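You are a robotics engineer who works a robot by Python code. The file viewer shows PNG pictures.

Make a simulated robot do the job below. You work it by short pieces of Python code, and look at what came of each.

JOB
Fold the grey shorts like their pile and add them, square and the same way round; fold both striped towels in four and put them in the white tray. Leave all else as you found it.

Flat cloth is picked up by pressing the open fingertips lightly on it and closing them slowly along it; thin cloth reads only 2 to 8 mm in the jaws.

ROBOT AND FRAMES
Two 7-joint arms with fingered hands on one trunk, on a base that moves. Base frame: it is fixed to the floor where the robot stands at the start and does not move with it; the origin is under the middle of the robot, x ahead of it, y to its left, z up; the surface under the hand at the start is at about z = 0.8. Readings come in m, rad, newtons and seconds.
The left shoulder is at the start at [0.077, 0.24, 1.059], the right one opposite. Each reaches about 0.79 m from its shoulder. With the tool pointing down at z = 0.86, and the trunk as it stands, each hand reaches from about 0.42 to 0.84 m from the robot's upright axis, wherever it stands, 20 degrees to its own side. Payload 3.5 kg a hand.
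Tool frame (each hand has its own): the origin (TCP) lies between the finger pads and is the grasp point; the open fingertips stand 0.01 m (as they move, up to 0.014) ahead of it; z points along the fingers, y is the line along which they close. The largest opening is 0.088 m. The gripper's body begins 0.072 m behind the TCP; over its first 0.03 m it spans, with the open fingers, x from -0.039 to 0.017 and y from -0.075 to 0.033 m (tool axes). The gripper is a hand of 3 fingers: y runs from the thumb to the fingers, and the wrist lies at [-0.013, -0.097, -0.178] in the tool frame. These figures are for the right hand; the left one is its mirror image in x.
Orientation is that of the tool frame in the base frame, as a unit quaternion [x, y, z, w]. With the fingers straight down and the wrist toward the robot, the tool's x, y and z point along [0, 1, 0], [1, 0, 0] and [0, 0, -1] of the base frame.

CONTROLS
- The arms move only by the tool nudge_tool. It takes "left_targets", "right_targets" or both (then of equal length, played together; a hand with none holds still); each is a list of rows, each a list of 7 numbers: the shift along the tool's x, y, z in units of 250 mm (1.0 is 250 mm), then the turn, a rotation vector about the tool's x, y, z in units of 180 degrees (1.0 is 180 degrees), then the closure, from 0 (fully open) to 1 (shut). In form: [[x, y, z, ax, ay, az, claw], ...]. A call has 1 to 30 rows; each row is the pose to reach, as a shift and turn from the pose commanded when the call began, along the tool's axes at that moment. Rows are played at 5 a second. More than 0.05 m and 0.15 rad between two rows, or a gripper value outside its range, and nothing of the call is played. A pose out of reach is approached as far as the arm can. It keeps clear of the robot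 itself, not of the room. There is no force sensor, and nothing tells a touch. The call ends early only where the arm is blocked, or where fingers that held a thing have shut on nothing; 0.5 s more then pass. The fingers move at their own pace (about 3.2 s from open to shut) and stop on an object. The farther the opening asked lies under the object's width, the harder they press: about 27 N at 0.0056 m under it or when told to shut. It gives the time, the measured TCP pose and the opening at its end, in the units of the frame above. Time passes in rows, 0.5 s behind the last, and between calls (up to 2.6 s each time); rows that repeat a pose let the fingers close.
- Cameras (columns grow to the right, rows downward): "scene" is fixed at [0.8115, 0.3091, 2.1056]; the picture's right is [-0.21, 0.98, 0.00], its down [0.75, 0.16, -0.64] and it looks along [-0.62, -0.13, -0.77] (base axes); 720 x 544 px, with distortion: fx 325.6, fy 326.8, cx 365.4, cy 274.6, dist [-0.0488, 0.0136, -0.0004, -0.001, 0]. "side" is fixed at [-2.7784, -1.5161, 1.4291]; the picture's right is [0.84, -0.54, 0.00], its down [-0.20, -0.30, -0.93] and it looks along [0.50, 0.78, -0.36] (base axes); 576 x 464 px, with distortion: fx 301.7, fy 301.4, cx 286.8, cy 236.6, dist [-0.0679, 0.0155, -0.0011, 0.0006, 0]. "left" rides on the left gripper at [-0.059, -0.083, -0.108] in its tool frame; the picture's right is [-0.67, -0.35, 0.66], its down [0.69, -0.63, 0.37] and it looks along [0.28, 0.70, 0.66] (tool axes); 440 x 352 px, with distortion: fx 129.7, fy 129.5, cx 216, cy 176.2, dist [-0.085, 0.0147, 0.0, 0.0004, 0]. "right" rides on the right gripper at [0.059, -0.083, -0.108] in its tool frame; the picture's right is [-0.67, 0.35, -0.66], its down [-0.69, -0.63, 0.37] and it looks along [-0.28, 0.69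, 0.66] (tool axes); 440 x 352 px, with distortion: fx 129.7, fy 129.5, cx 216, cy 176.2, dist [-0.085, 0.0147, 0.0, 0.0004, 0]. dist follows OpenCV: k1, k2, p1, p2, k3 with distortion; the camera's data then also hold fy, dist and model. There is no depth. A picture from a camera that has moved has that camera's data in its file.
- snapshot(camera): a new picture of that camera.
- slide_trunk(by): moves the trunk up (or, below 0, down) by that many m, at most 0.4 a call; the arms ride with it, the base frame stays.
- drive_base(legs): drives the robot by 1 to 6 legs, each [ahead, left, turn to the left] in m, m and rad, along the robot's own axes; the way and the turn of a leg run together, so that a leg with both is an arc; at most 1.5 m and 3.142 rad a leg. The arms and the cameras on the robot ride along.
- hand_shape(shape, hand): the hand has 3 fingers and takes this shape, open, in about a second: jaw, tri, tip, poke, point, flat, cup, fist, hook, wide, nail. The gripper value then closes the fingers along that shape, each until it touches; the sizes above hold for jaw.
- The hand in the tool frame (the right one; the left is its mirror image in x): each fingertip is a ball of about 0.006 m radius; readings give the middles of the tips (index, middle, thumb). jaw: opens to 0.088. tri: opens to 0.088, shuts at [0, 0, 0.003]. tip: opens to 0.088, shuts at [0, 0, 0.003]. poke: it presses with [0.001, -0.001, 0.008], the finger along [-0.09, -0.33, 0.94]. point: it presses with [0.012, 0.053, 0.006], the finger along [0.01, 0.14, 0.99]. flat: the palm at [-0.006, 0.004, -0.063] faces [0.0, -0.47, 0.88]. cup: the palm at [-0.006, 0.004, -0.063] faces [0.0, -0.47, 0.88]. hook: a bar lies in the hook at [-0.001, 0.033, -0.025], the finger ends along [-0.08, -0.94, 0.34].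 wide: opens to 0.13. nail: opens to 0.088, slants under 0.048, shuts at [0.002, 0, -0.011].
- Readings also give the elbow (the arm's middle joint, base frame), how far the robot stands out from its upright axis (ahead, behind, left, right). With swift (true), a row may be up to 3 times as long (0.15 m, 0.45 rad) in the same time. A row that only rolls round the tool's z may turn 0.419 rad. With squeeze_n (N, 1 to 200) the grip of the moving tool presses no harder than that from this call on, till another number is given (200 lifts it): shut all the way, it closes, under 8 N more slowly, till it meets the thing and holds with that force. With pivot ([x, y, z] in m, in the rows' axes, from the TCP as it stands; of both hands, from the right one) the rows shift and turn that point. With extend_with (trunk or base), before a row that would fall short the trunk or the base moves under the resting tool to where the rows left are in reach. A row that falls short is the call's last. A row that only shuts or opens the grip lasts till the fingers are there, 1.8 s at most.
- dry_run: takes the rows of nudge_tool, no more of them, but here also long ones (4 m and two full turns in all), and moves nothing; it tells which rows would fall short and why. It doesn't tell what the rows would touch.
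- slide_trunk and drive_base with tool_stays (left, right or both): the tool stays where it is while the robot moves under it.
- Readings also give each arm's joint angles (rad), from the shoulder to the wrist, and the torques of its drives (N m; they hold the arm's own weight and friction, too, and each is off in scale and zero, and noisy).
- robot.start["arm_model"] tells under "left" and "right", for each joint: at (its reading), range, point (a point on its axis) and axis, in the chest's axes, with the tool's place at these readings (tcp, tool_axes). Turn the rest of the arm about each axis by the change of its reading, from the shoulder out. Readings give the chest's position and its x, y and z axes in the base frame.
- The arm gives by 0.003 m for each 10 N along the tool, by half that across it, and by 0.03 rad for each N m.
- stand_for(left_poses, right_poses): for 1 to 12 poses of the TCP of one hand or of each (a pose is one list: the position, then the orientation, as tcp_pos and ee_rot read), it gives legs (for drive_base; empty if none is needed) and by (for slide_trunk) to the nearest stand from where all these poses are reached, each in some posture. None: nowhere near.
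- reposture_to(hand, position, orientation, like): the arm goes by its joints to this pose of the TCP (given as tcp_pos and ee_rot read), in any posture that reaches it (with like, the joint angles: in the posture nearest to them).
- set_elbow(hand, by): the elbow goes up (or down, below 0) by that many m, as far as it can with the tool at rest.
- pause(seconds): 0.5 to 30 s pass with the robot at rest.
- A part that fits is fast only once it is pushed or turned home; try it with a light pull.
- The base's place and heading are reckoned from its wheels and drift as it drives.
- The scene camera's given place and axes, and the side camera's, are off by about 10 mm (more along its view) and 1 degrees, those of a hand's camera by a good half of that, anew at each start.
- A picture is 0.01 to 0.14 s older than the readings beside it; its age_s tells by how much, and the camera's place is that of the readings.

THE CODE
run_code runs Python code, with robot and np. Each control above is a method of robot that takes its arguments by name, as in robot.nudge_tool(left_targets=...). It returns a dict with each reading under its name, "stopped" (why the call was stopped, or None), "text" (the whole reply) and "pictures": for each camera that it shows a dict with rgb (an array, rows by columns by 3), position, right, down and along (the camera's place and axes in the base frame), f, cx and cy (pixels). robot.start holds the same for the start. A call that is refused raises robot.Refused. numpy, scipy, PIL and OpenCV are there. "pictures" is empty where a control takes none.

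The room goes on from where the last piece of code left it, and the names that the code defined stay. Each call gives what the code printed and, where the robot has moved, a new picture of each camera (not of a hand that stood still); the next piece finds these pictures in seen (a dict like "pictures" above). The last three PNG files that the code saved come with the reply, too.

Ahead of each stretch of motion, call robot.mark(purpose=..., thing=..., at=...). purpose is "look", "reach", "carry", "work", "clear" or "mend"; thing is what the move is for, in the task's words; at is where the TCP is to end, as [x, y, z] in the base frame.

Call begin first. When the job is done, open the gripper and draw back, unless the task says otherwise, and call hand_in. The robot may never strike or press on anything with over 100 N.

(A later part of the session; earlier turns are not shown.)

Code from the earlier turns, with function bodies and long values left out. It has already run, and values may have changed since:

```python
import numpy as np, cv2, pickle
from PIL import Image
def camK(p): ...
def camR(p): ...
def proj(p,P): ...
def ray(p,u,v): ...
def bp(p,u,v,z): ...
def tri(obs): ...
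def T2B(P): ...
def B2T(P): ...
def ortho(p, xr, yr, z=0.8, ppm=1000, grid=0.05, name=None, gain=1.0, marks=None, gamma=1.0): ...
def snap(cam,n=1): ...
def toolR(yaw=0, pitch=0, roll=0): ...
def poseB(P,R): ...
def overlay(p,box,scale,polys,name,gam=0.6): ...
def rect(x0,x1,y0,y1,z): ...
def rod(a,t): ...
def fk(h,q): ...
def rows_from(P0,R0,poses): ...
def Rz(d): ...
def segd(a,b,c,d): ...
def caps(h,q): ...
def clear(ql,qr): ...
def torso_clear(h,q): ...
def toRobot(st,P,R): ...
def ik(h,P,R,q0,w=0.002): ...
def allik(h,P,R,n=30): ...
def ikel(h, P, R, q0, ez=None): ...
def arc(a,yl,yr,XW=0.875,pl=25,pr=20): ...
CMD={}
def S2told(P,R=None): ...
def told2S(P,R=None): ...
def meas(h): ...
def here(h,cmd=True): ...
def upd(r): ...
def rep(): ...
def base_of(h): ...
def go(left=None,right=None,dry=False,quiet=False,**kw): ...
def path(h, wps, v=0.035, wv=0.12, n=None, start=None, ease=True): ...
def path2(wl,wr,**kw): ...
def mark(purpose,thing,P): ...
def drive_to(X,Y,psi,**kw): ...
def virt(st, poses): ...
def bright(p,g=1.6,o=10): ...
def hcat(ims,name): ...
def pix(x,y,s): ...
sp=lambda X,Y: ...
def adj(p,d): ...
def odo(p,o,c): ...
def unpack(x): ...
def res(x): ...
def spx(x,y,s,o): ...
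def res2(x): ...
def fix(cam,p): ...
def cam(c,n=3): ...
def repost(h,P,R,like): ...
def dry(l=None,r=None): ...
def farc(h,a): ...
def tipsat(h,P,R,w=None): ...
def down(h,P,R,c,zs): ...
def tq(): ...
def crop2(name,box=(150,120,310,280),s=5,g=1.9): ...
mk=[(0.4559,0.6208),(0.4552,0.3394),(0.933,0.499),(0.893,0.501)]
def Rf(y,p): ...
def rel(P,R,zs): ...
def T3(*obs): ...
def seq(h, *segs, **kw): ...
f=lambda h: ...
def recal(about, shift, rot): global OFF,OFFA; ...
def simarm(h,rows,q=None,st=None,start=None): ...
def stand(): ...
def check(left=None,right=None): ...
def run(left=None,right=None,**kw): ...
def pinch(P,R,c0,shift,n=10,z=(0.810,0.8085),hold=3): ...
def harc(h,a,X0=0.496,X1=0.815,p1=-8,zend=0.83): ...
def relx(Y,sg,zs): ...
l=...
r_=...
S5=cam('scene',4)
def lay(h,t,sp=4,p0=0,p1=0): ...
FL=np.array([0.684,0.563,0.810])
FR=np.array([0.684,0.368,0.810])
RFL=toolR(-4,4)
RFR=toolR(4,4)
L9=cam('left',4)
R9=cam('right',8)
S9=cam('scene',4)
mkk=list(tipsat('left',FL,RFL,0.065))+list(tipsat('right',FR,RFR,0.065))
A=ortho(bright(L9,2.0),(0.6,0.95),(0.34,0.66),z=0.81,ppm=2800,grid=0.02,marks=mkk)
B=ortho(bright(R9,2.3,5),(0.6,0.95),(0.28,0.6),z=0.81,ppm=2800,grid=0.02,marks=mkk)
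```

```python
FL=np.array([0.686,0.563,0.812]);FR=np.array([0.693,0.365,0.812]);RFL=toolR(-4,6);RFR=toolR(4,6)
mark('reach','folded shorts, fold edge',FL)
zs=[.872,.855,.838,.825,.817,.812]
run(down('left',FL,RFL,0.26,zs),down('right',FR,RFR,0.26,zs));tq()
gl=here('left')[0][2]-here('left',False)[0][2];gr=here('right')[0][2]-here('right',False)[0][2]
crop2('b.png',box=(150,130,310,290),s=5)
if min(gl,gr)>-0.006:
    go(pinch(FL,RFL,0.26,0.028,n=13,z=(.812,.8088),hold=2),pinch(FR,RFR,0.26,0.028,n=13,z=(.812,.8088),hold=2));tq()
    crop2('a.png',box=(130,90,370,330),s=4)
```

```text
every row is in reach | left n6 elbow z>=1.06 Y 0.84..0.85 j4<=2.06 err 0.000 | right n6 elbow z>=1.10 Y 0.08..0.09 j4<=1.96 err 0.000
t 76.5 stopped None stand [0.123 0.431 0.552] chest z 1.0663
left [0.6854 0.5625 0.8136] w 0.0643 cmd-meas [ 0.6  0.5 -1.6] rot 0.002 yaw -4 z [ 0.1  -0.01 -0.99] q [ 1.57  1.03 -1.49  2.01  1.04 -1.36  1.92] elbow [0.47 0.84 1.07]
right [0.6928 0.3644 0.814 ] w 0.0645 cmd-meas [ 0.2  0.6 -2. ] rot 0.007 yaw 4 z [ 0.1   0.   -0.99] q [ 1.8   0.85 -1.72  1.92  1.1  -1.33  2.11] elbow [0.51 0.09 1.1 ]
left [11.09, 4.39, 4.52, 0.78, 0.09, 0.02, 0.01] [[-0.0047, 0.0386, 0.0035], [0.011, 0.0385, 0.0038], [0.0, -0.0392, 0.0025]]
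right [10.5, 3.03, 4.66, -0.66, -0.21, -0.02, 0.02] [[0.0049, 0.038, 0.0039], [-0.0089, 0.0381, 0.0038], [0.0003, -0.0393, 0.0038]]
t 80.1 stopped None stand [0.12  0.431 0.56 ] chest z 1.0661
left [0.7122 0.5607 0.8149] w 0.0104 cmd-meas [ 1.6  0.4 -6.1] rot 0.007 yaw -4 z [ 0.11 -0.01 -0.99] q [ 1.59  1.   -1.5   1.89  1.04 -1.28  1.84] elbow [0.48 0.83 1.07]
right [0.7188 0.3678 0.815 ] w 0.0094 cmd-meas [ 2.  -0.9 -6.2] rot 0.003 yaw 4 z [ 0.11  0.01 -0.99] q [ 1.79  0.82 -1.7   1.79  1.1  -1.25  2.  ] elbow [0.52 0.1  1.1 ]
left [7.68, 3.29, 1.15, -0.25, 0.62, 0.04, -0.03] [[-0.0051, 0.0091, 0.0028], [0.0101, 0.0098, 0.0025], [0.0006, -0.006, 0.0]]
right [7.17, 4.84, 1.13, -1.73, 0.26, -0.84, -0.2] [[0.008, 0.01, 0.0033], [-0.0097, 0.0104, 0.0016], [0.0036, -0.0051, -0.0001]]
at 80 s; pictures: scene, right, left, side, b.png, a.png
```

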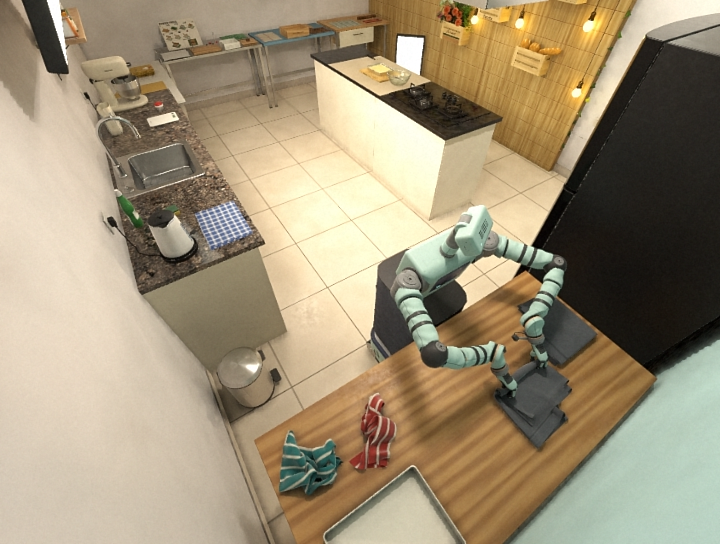

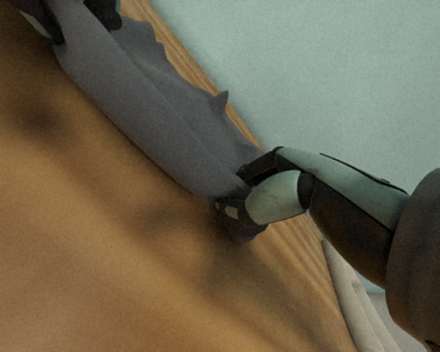

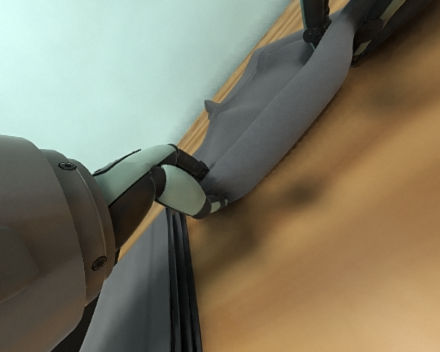

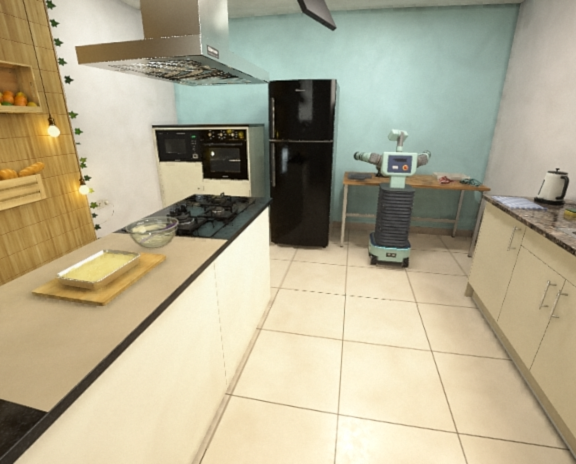

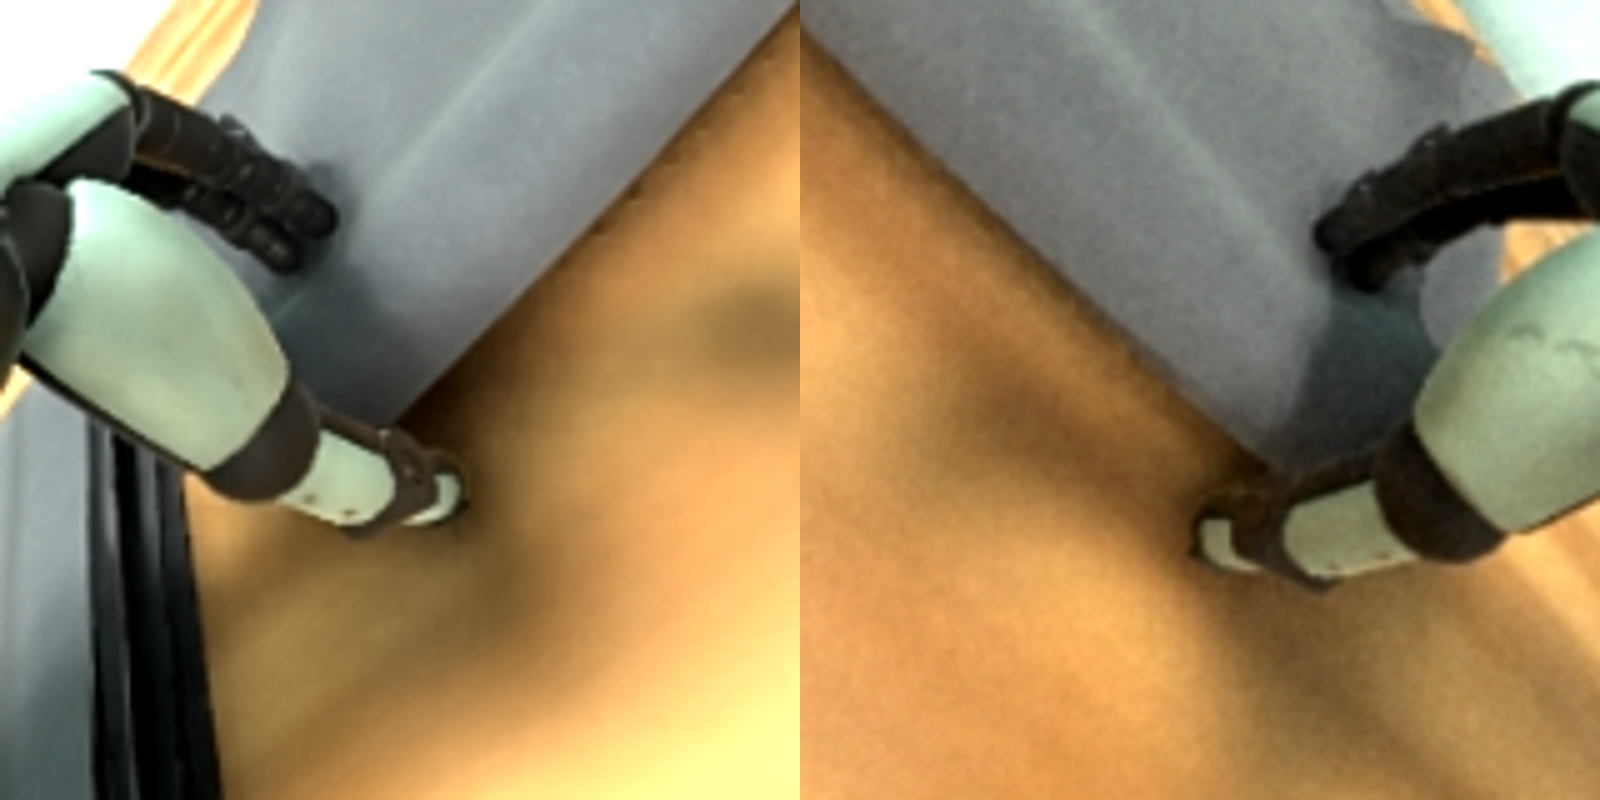

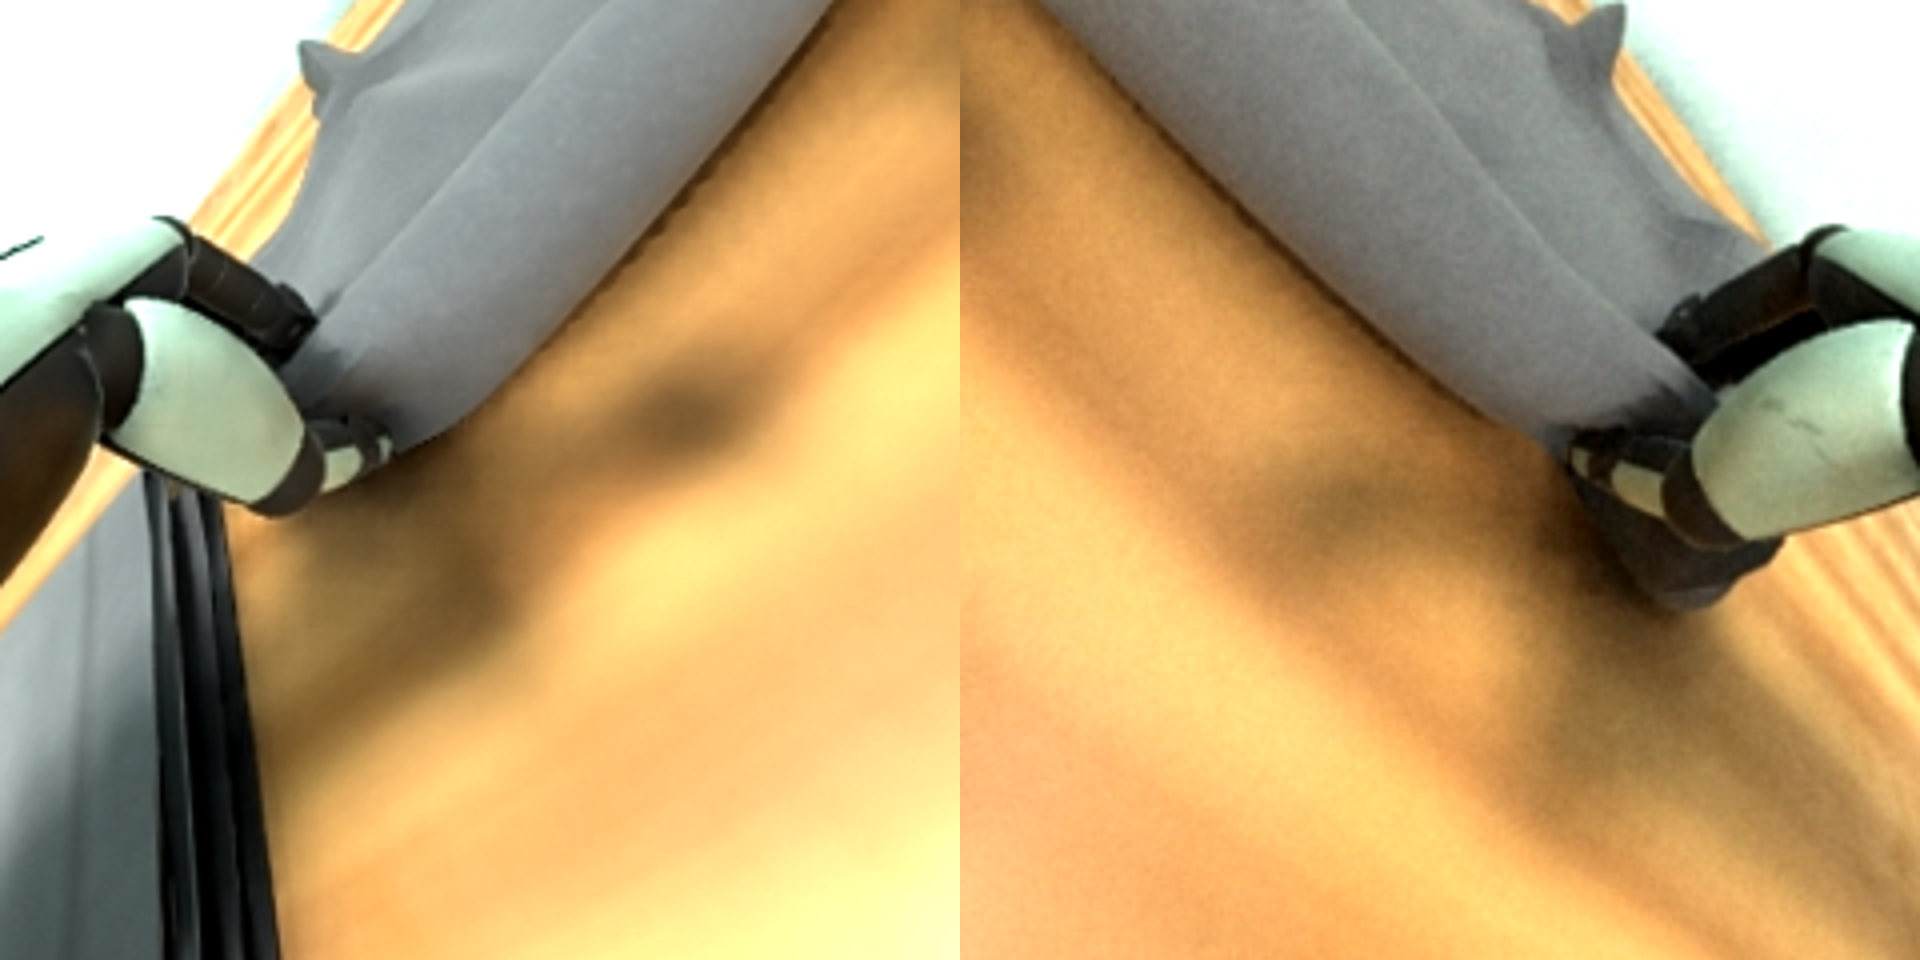

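```python
C0=np.array([0.7155,0.4643,0]);DL=np.array([0.7122,0.5607,0])-C0
def both(C,ang,pitch=0,sp=4,k=1.0):
    C=np.array(C,float);d=Rz(ang)@DL*k
    return (C+d,toolR(ang-sp,pitch),1),(C-d,toolR(ang+sp,pitch),1)
def bpath(keys,**kw):
    W=[both(*k) for k in keys];return path2([w[0] for w in W],[w[1] for w in W],**kw)
mark('carry','folded shorts to their pile',[0.721,0.87,0.845])
pp=bpath([([0.722,0.464,0.86],0,4),([0.76,0.464,0.97],0,0),([0.77,0.455,1.075],0,0)],v=0.028)
run(**pp)
crop2('a.png',box=(140,60,440,352),s=3)
sdn=snap('side',4);Image.fromarray(sdn['rgb'][120:210,330:460]).resize((1300,900),Image.BICUBIC).save('b.png')
S9=cam('scene',4);Image.fromarray(bright(S9,2.2,15)['rgb'][310:460,480:640]).resize((1280,1200),Image.BICUBIC).save('c.png')
```

```text
every row is in reach | left n12 elbow z>=1.07 Y 0.78..0.83 j4<=1.88 err 0.000 | right n12 elbow z>=1.10 Y 0.10..0.12 j4<=1.79 err 0.000
t 83.2 stopped None stand [0.124 0.431 0.552] chest z 1.0665
left [0.7674 0.5516 1.0751] w 0.0088 cmd-meas [-0.7 -0.2 -0.1] rot 0.003 yaw -4 z [-0.  0. -1.] q [ 2.07  0.95 -1.33  1.42  1.89 -1.6   1.36] elbow [0.48 0.78 1.19]
right [0.7733 0.3584 1.0761] w 0.0082 cmd-meas [ 0.   0.2 -1.1] rot 0.003 yaw 4 z [-0.  0. -1.] q [ 2.19  0.86 -1.5   1.35  1.94 -1.51  1.39] elbow [0.49 0.12 1.22]
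at 86 s; pictures: scene, right, left, side, a.png, b.png, c.png
```

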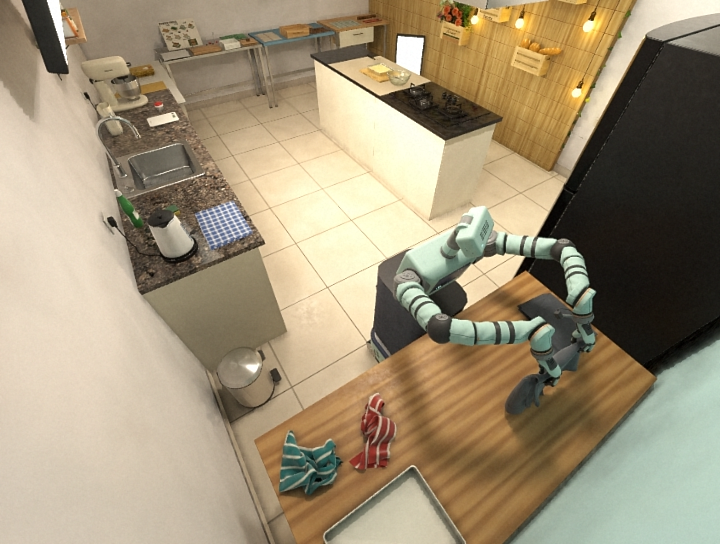

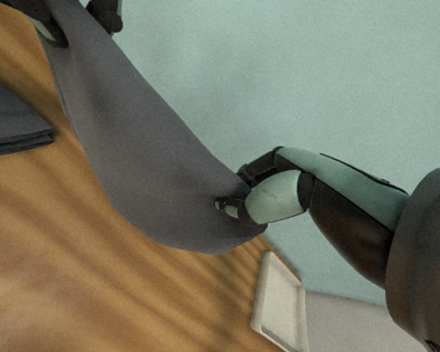

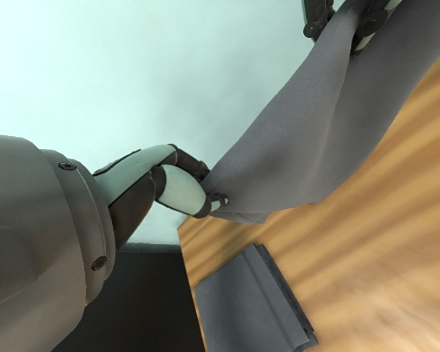

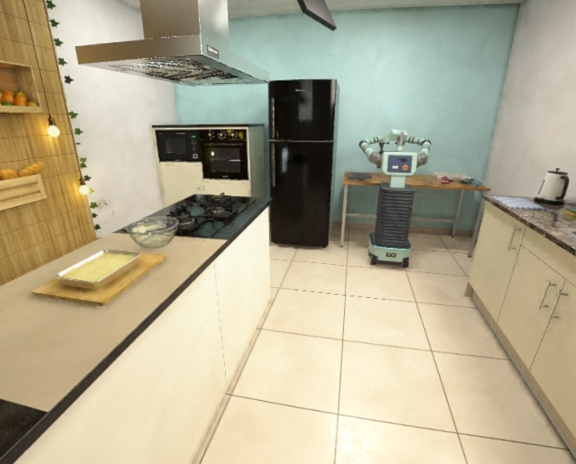

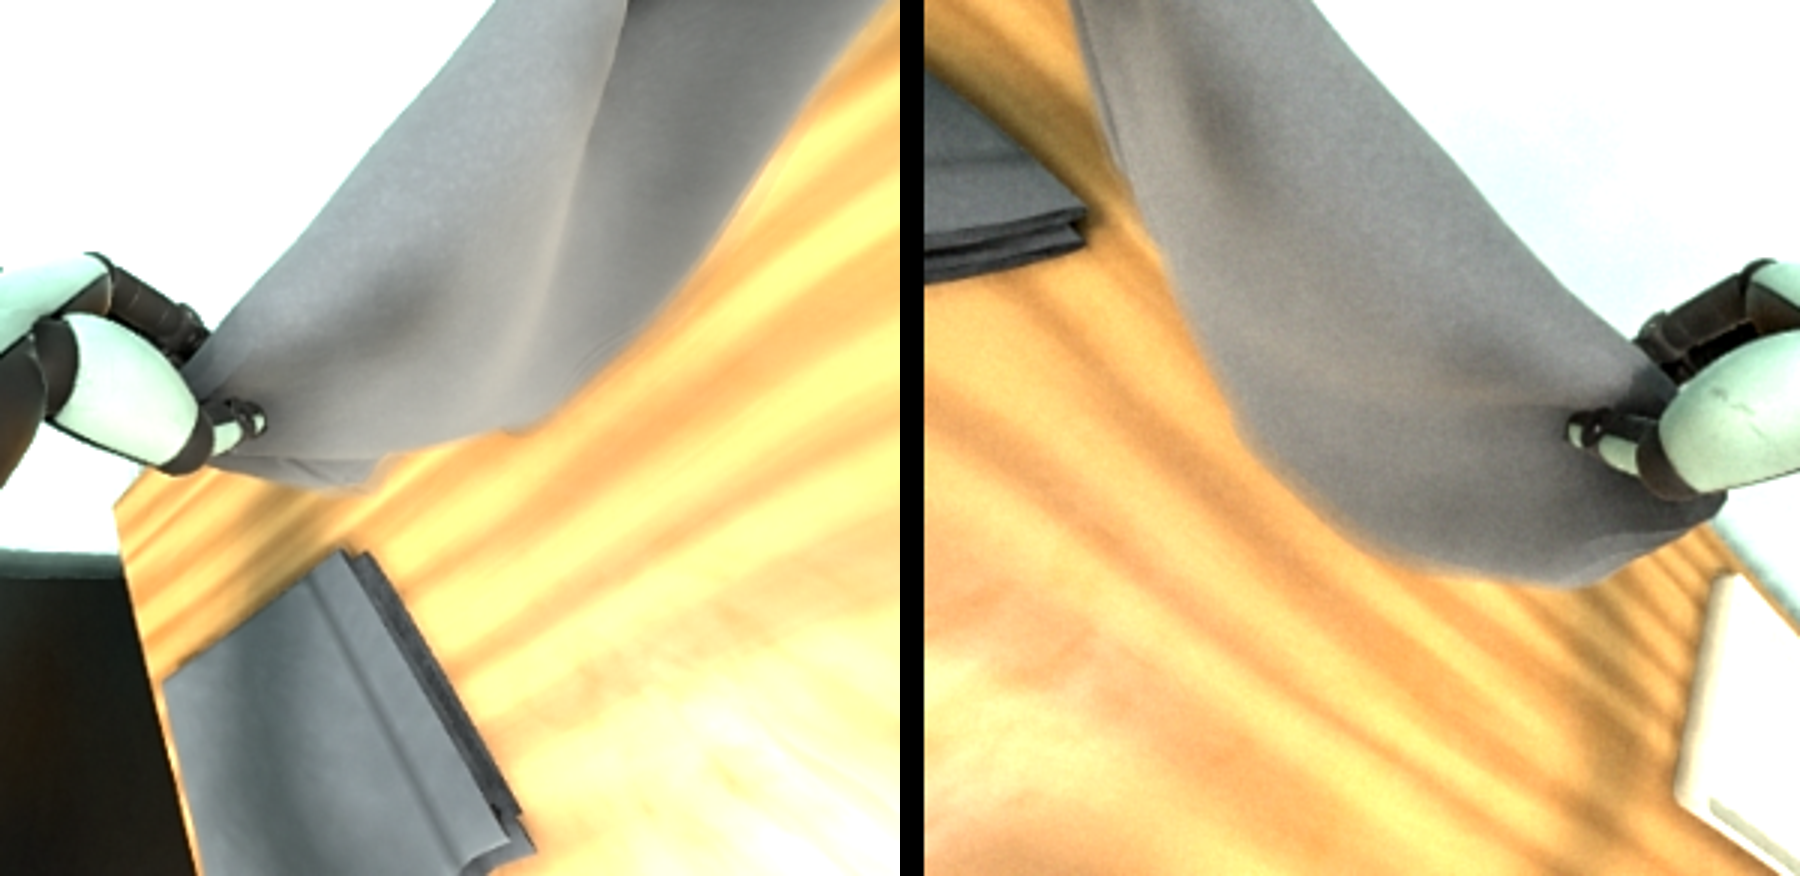

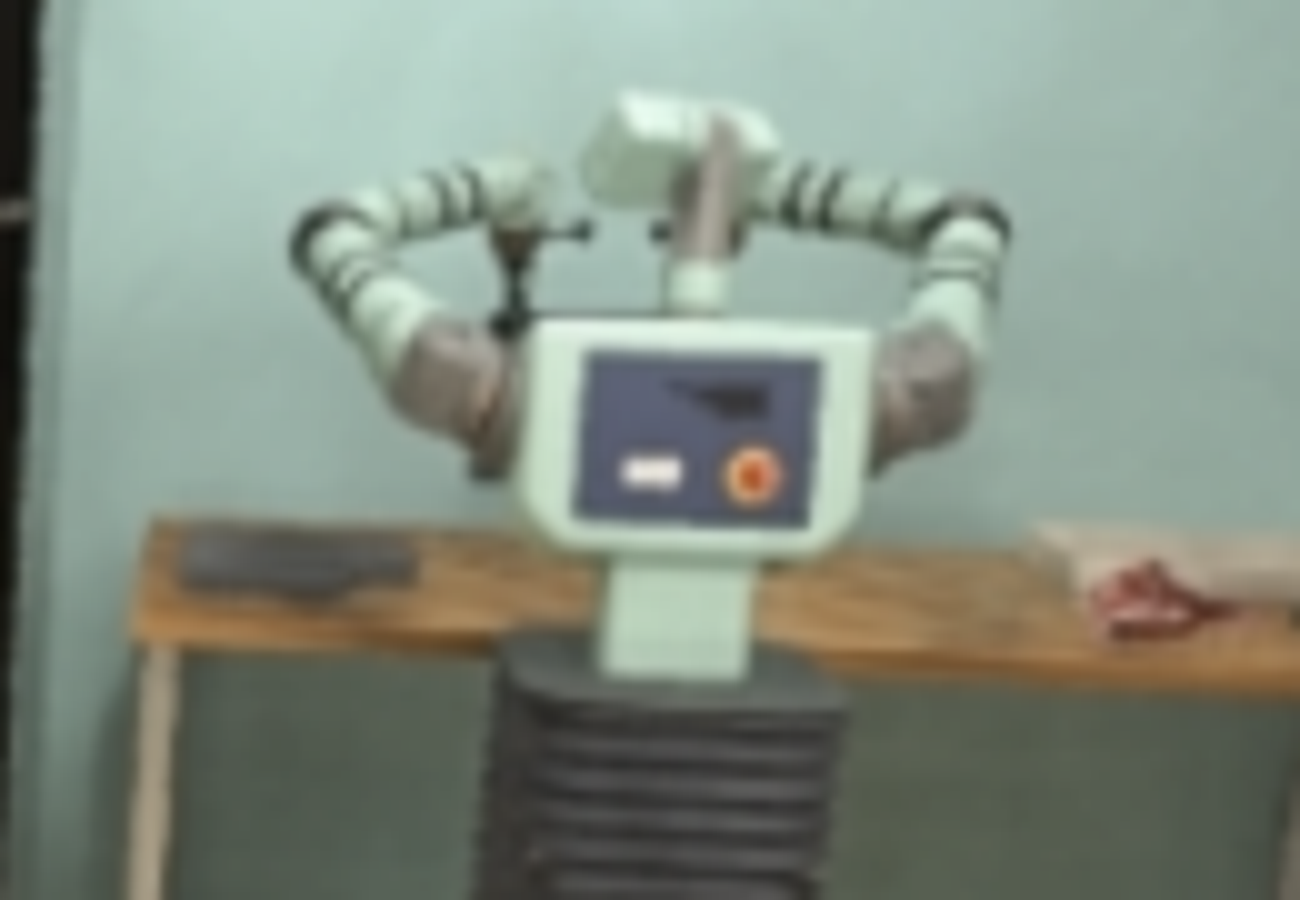

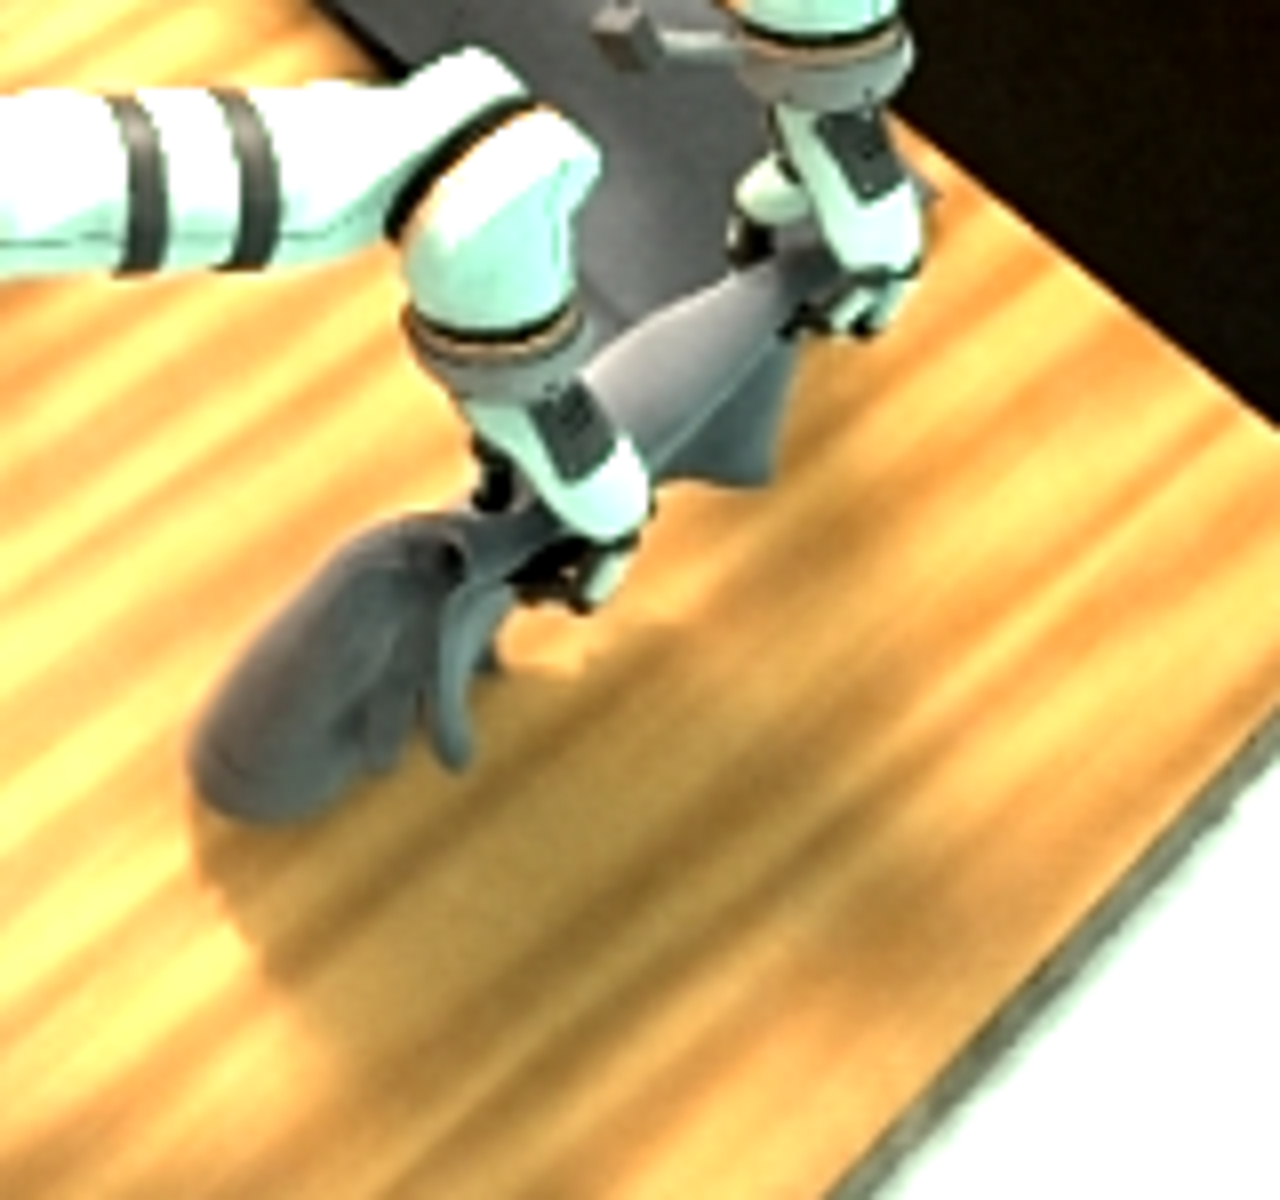

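```python
LAY=[([0.6245,0.630,1.075],86,0),([0.6245,0.70,0.985],86,0),([0.6245,0.78,0.905],86,0),([0.6245,0.85,0.848],86,0),([0.6245,0.876,0.843],86,0),([0.6245,0.93,0.85],86,0)]
for s3 in ((0.10,0.47,50),(0.10,0.46,45),(0.10,0.46,55),(0.10,0.50,50),(0.10,0.44,55)):
    W=[both(*k) for k in LAY]
    l=virt(s3,[w[0] for w in W]);r_=virt(s3,[w[1] for w in W])
    pp=path2(l[:1],r_[:1],v=0.05,wv=0.15)
    print(s3,end=' ');check(pp['left']+l[1:],pp['right']+r_[1:])
```

```text
(0.1, 0.47, 50) left hand would fall short: row 8, 9, 10, 11, 12, 13 (row 8: the arm would meet the robot's body; short by 0.023 m and 0.035 rad; another posture of the arm reaches the last pose | left n15 elbow z>=1.14 Y 0.45..0.77 j4<=1.56 err 0.000 | right n15 elbow z>=1.05 Y -0.08..0.12 j4<=1.73 err 0.000
(0.1, 0.46, 45) left hand would fall short: row 8, 9, 10, 11 (row 8: the arm would meet the robot's body; short by 0.026 m and 0.052 rad; another posture of the arm reaches the last pose // right hand would fall short: row 14 (row 14: the arm is stretched; short by 0.023 m and 0.0 rad | left n14 elbow z>=1.15 Y 0.48..0.77 j4<=1.56 err 0.000 | right n14 elbow z>=1.05 Y -0.06..0.22 j4<=1.63 err 0.011
(0.1, 0.46, 55) left hand would fall short: row 9, 10, 11, 12, 13, 14, 15, 16 (row 9: the arm would meet the robot's body; short by 0.047 m and 0.052 rad; another posture of the arm reaches the last pose | left n16 elbow z>=1.12 Y 0.43..0.77 j4<=1.57 err 0.000 | right n16 elbow z>=1.06 Y -0.09..0.10 j4<=1.79 err 0.000
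(0.1, 0.5, 50) left hand would fall short: row 9, 10, 11, 12, 13, 14, 15 (row 9: the arm would meet the robot's body; short by 0.045 m and 0.07 rad; another posture of the arm reaches the last pose | left n16 elbow z>=1.14 Y 0.43..0.77 j4<=1.58 err 0.000 | right n16 elbow z>=1.06 Y -0.08..0.10 j4<=1.78 err 0.000
(0.1, 0.44, 55) left hand would fall short: row 8, 9, 10, 11, 12, 13, 14, 15 (row 8: the arm would meet the robot's body; short by 0.031 m and 0.035 rad; another posture of the arm reaches the last pose | left n15 elbow z>=1.11 Y 0.44..0.77 j4<=1.55 err 0.000 | right n15 elbow z>=1.05 Y -0.08..0.11 j4<=1.75 err 0.000
at 88 s; pictures: scene, side
```

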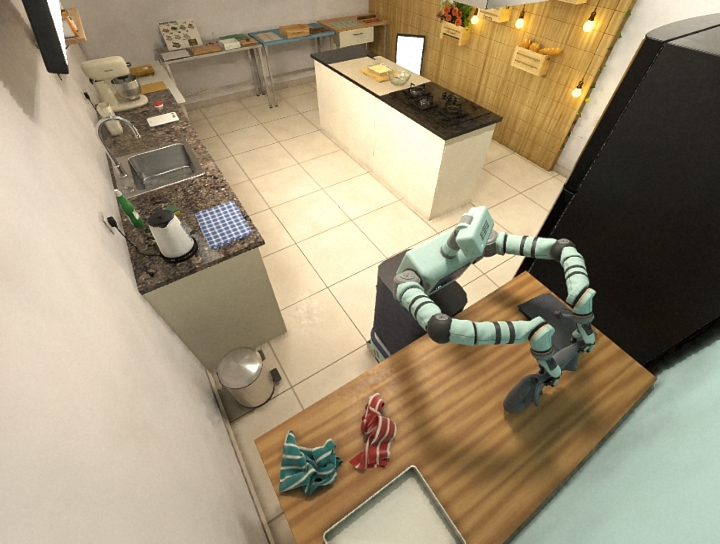

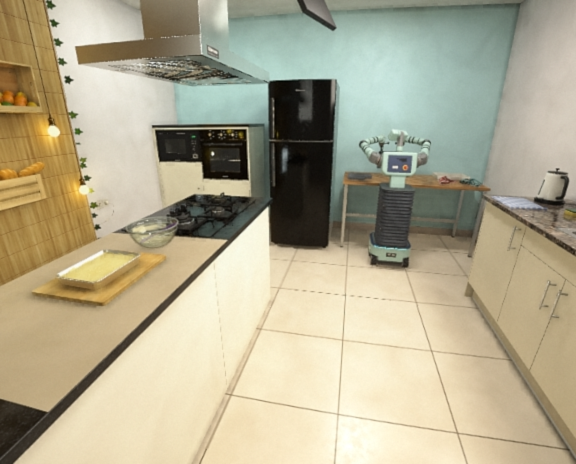

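```python
for s3,p0 in (((0.10,0.36,50),0),((0.10,0.39,45),0),((0.10,0.42,40),0),((0.10,0.40,55),0),((0.10,0.46,50),-15),((0.10,0.46,50),15),((0.10,0.43,52),-15),((0.06,0.42,55),0)):
    W=[both(k[0],k[1],p0*max(0,1-i/2)) for i,k in enumerate(LAY)]
    l=virt(s3,[w[0] for w in W]);r_=virt(s3,[w[1] for w in W])
    pp=path2(l[:1],r_[:1],v=0.05,wv=0.15)
    print(s3,p0,len(pp['left']),dry(pp['left']+l[1:],pp['right']+r_[1:]))
```

```text
(0.1, 0.36, 50) 0 8 left hand would fall short: row 8, 9 (row 8: the arm would meet the robot's body; short by 0.021 m and 0.035 rad; another posture of the arm reaches the last pose // right hand would fall short: row 11, 12, 13 (row 11: the arm is stretched; short by 0.018 m and 0.0 rad
(0.1, 0.39, 45) 0 7 left hand would fall short: row 7 (row 7: the arm would meet the robot's body; short by 0.004 m and 0.017 rad; another posture of the arm reaches the last pose // right hand would fall short: row 10, 11, 12 (row 10: the arm is stretched; short by 0.016 m and 0.0 rad
(0.1, 0.42, 40) 0 7 right hand would fall short: row 10, 11, 12 (row 10: the arm is stretched; short by 0.012 m and 0.0 rad
(0.1, 0.4, 55) 0 9 left hand would fall short: row 7, 8, 9, 10, 11, 12, 13 (row 7: the arm would meet the robot's body; short by 0.008 m and 0.017 rad; another posture of the arm reaches the last pose // right hand would fall short: row 14 (row 14: the arm is stretched; short by 0.029 m and 0.0 rad
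(0.1, 0.46, 50) -15 10 left hand would fall short: row 9, 10, 11, 12, 13 (row 9: the arm would meet the robot's body; short by 0.042 m and 0.07 rad; another posture of the arm reaches the last pose
(0.1, 0.46, 50) 15 10 left hand would fall short: row 8, 9, 10, 11, 12, 13 (row 8: the arm would meet the robot's body; short by 0.033 m and 0.052 rad; another posture of the arm reaches the last pose
(0.1, 0.43, 52) -15 10 left hand would fall short: row 9, 10, 11, 12, 13 (row 9: the arm would meet the robot's body; short by 0.039 m and 0.07 rad; another posture of the arm reaches the last pose // right hand would fall short: row 15 (row 15: the arm is stretched; short by 0.015 m and 0.0 rad
(0.06, 0.42, 55) 0 10 left hand would fall short: row 7, 8, 9, 10, 11, 12, 13, 14, 15 (row 7: the arm would meet the robot's body; short by 0.011 m and 0.017 rad // right hand would fall short: row 15 (row 15: the arm is stretched; short by 0.047 m and 0.0 rad
at 88 s; pictures: scene, side
```

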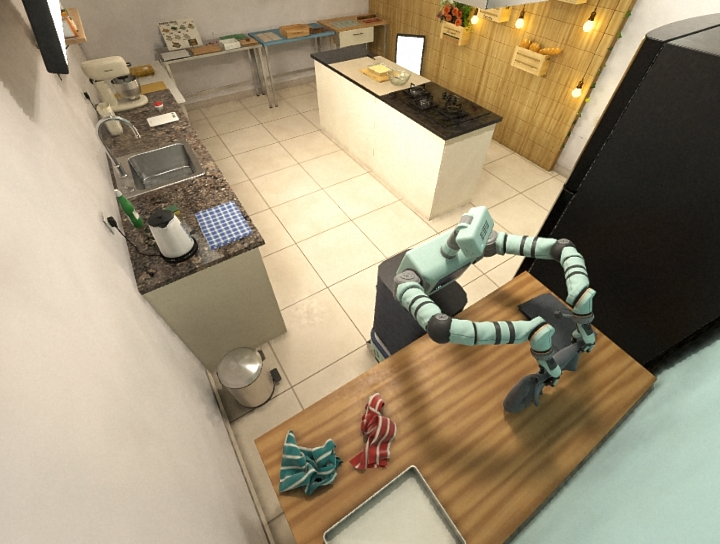

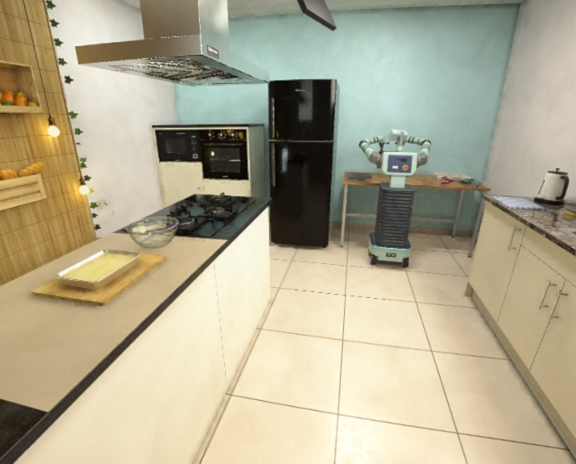

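```python
for s3 in ((0.105,0.48,35),(0.105,0.52,32),(0.11,0.52,28),(0.11,0.56,25),(0.11,0.56,30),(0.115,0.6,20),(0.115,0.6,25)):
    W=[both(k[0],k[1],0) for i,k in enumerate(LAY)]
    l=virt(s3,[w[0] for w in W]);r_=virt(s3,[w[1] for w in W])
    pp=path2(l[:1],r_[:1],v=0.05,wv=0.15)
    print(s3,len(pp['left']),dry(pp['left']+l[1:],pp['right']+r_[1:]))
```

```text
(0.105, 0.48, 35) 8 right hand would fall short: row 12, 13 (row 12: the arm is stretched; short by 0.003 m and 0.0 rad
(0.105, 0.52, 32) 8 left hand would fall short: row 8 (row 8: the arm would meet the robot's body; short by 0.014 m and 0.035 rad; another posture of the arm reaches the last pose // right hand would fall short: row 13 (row 13: the arm is stretched; short by 0.035 m and 0.0 rad
(0.11, 0.52, 28) 8 left hand would fall short: row 8 (row 8: joint 5, 7 at its end (1 is at the shoulder); short by 0.006 m and 0.017 rad; another posture of the arm reaches the last pose // right hand would fall short: row 13 (row 13: the arm is stretched; short by 0.056 m and 0.0 rad
(0.11, 0.56, 25) 9 left hand would fall short: row 8, 9, 10 (row 8: joint 5, 7 at its end (1 is at the shoulder); short by 0.004 m and 0.017 rad; another posture of the arm reaches the last pose // right hand would fall short: row 14 (row 14: the arm is stretched; short by 0.035 m and 0.0 rad
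(0.11, 0.56, 30) 9 left hand would fall short: row 8, 9, 10 (row 8: the arm would meet the robot's body; short by 0.013 m and 0.035 rad; another posture of the arm reaches the last pose
(0.115, 0.6, 20) 9 left hand would fall short: row 8, 9, 10 (row 8: joint 5, 7 at its end (1 is at the shoulder); short by 0.022 m and 0.07 rad; another posture of the arm reaches the last pose // right hand would fall short: row 14 (row 14: the arm is stretched; short by 0.022 m and 0.0 rad
(0.115, 0.6, 25) 9 left hand would fall short: row 8, 9, 10 (row 8: joint 5, 7 at its end (1 is at the shoulder); short by 0.019 m and 0.052 rad; another posture of the arm reaches the last pose
at 88 s; pictures: scene, side
```

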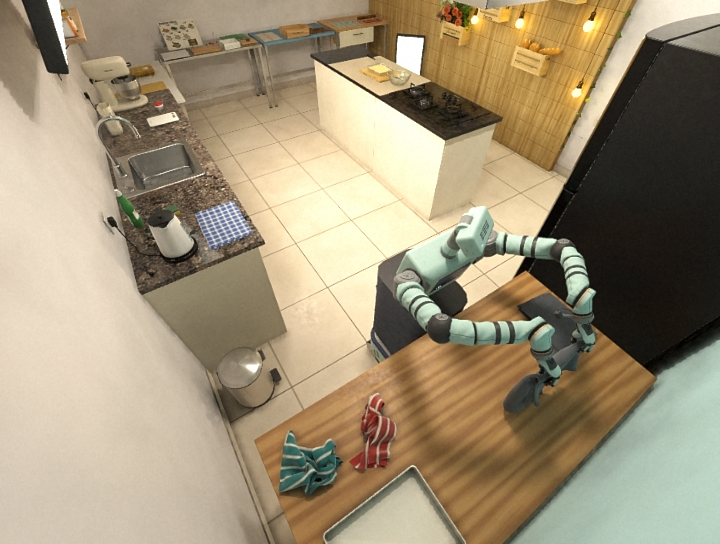

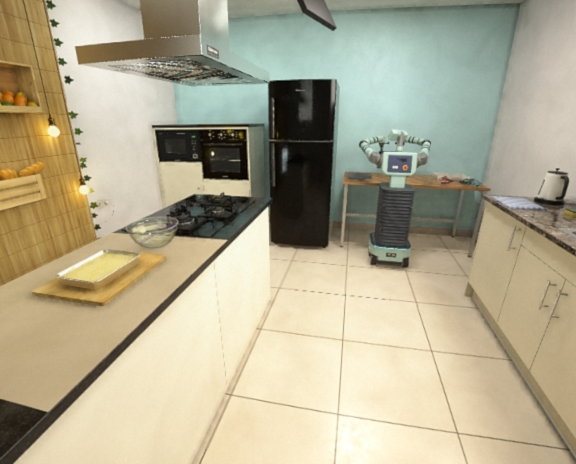

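```python
s3=(0.105,0.47,35)
s=stand();Cv=virt(s3,[(np.array(LAY[0][0]),np.eye(3))])[0][0];av=86-35+s[2];print(Cv,av)
Cn=np.array([0.77,0.455,1.075])
keys=[(Cn+(Cv-Cn)*t,av*t,0) for t in (0.25,0.5,0.75,1.0)]
pp=bpath(keys,v=0.025,wv=0.07)
mark('carry','folded shorts to their pile',[0.721,0.87,0.845])
r=run(**pp)
if r is not None and not r['stopped']:
    drive_to(*s3);CMD.clear()
    L10=cam('left',3);R10=cam('right',6);S10=cam('scene',3)
    mkp=[(0.779,0.927),(0.777,0.657),(0.584,0.662),(0.51,0.932)]
    A=ortho(bright(L10,1.8),(0.32,1.0),(0.45,1.02),z=0.825,ppm=1500,marks=mkp);B=ortho(bright(R10,2,5),(0.32,1.0),(0.45,1.02),z=0.825,ppm=1500,marks=mkp);hcat([A,B],'c.png')
    Image.fromarray(bright(S10,2.2,15)['rgb'][260:400,470:630]).resize((1280,1120),Image.BICUBIC).save('b.png')
```

```text
[0.6430146  0.26952328 1.075     ] 51.55174945199621
every row is in reach | left n15 elbow z>=1.19 Y 0.53..0.78 j4<=1.62 err 0.000 | right n15 elbow z>=1.16 Y -0.01..0.11 j4<=1.48 err 0.000
t 92.5 stopped None stand [0.123 0.429 0.552] chest z 1.0663
left [0.5658 0.3263 1.075 ] w 0.0053 cmd-meas [-0.3  0.6 -0. ] rot 0.004 yaw 47 z [-0. -0. -1.] q [ 2.76  0.23 -1.83  1.28  2.79 -2.06  2.86] elbow [0.39 0.53 1.3 ]
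right [0.7206 0.2117 1.0759] w 0.0078 cmd-meas [-0.1  0.5 -0.9] rot 0.005 yaw 55 z [-0. -0. -1.] q [ 1.86  1.29 -1.15  1.43  2.45 -1.52  0.1 ] elbow [ 0.43 -0.01  1.16]
t 95.0 stopped None stand [ 0.106  0.473 34.449] chest z 1.0662
left [0.5303 0.6349 1.075 ] w 0.0051 cmd-meas [-2.8 -4.5 -0. ] rot 0.002 yaw 81 z [-0. -0. -1.] q [ 2.76  0.23 -1.83  1.29  2.79 -2.06  2.86] elbow [0.27 0.71 1.3 ]
right [0.7228 0.6256 1.0758] w 0.0074 cmd-meas [-2.6 -4.3 -0.8] rot 0.003 yaw 89 z [ 0. -0. -1.] q [ 1.86  1.29 -1.15  1.43  2.45 -1.52  0.1 ] elbow [0.61 0.28 1.16]
at 97 s; pictures: scene, right, left, side, c.png, b.png
```

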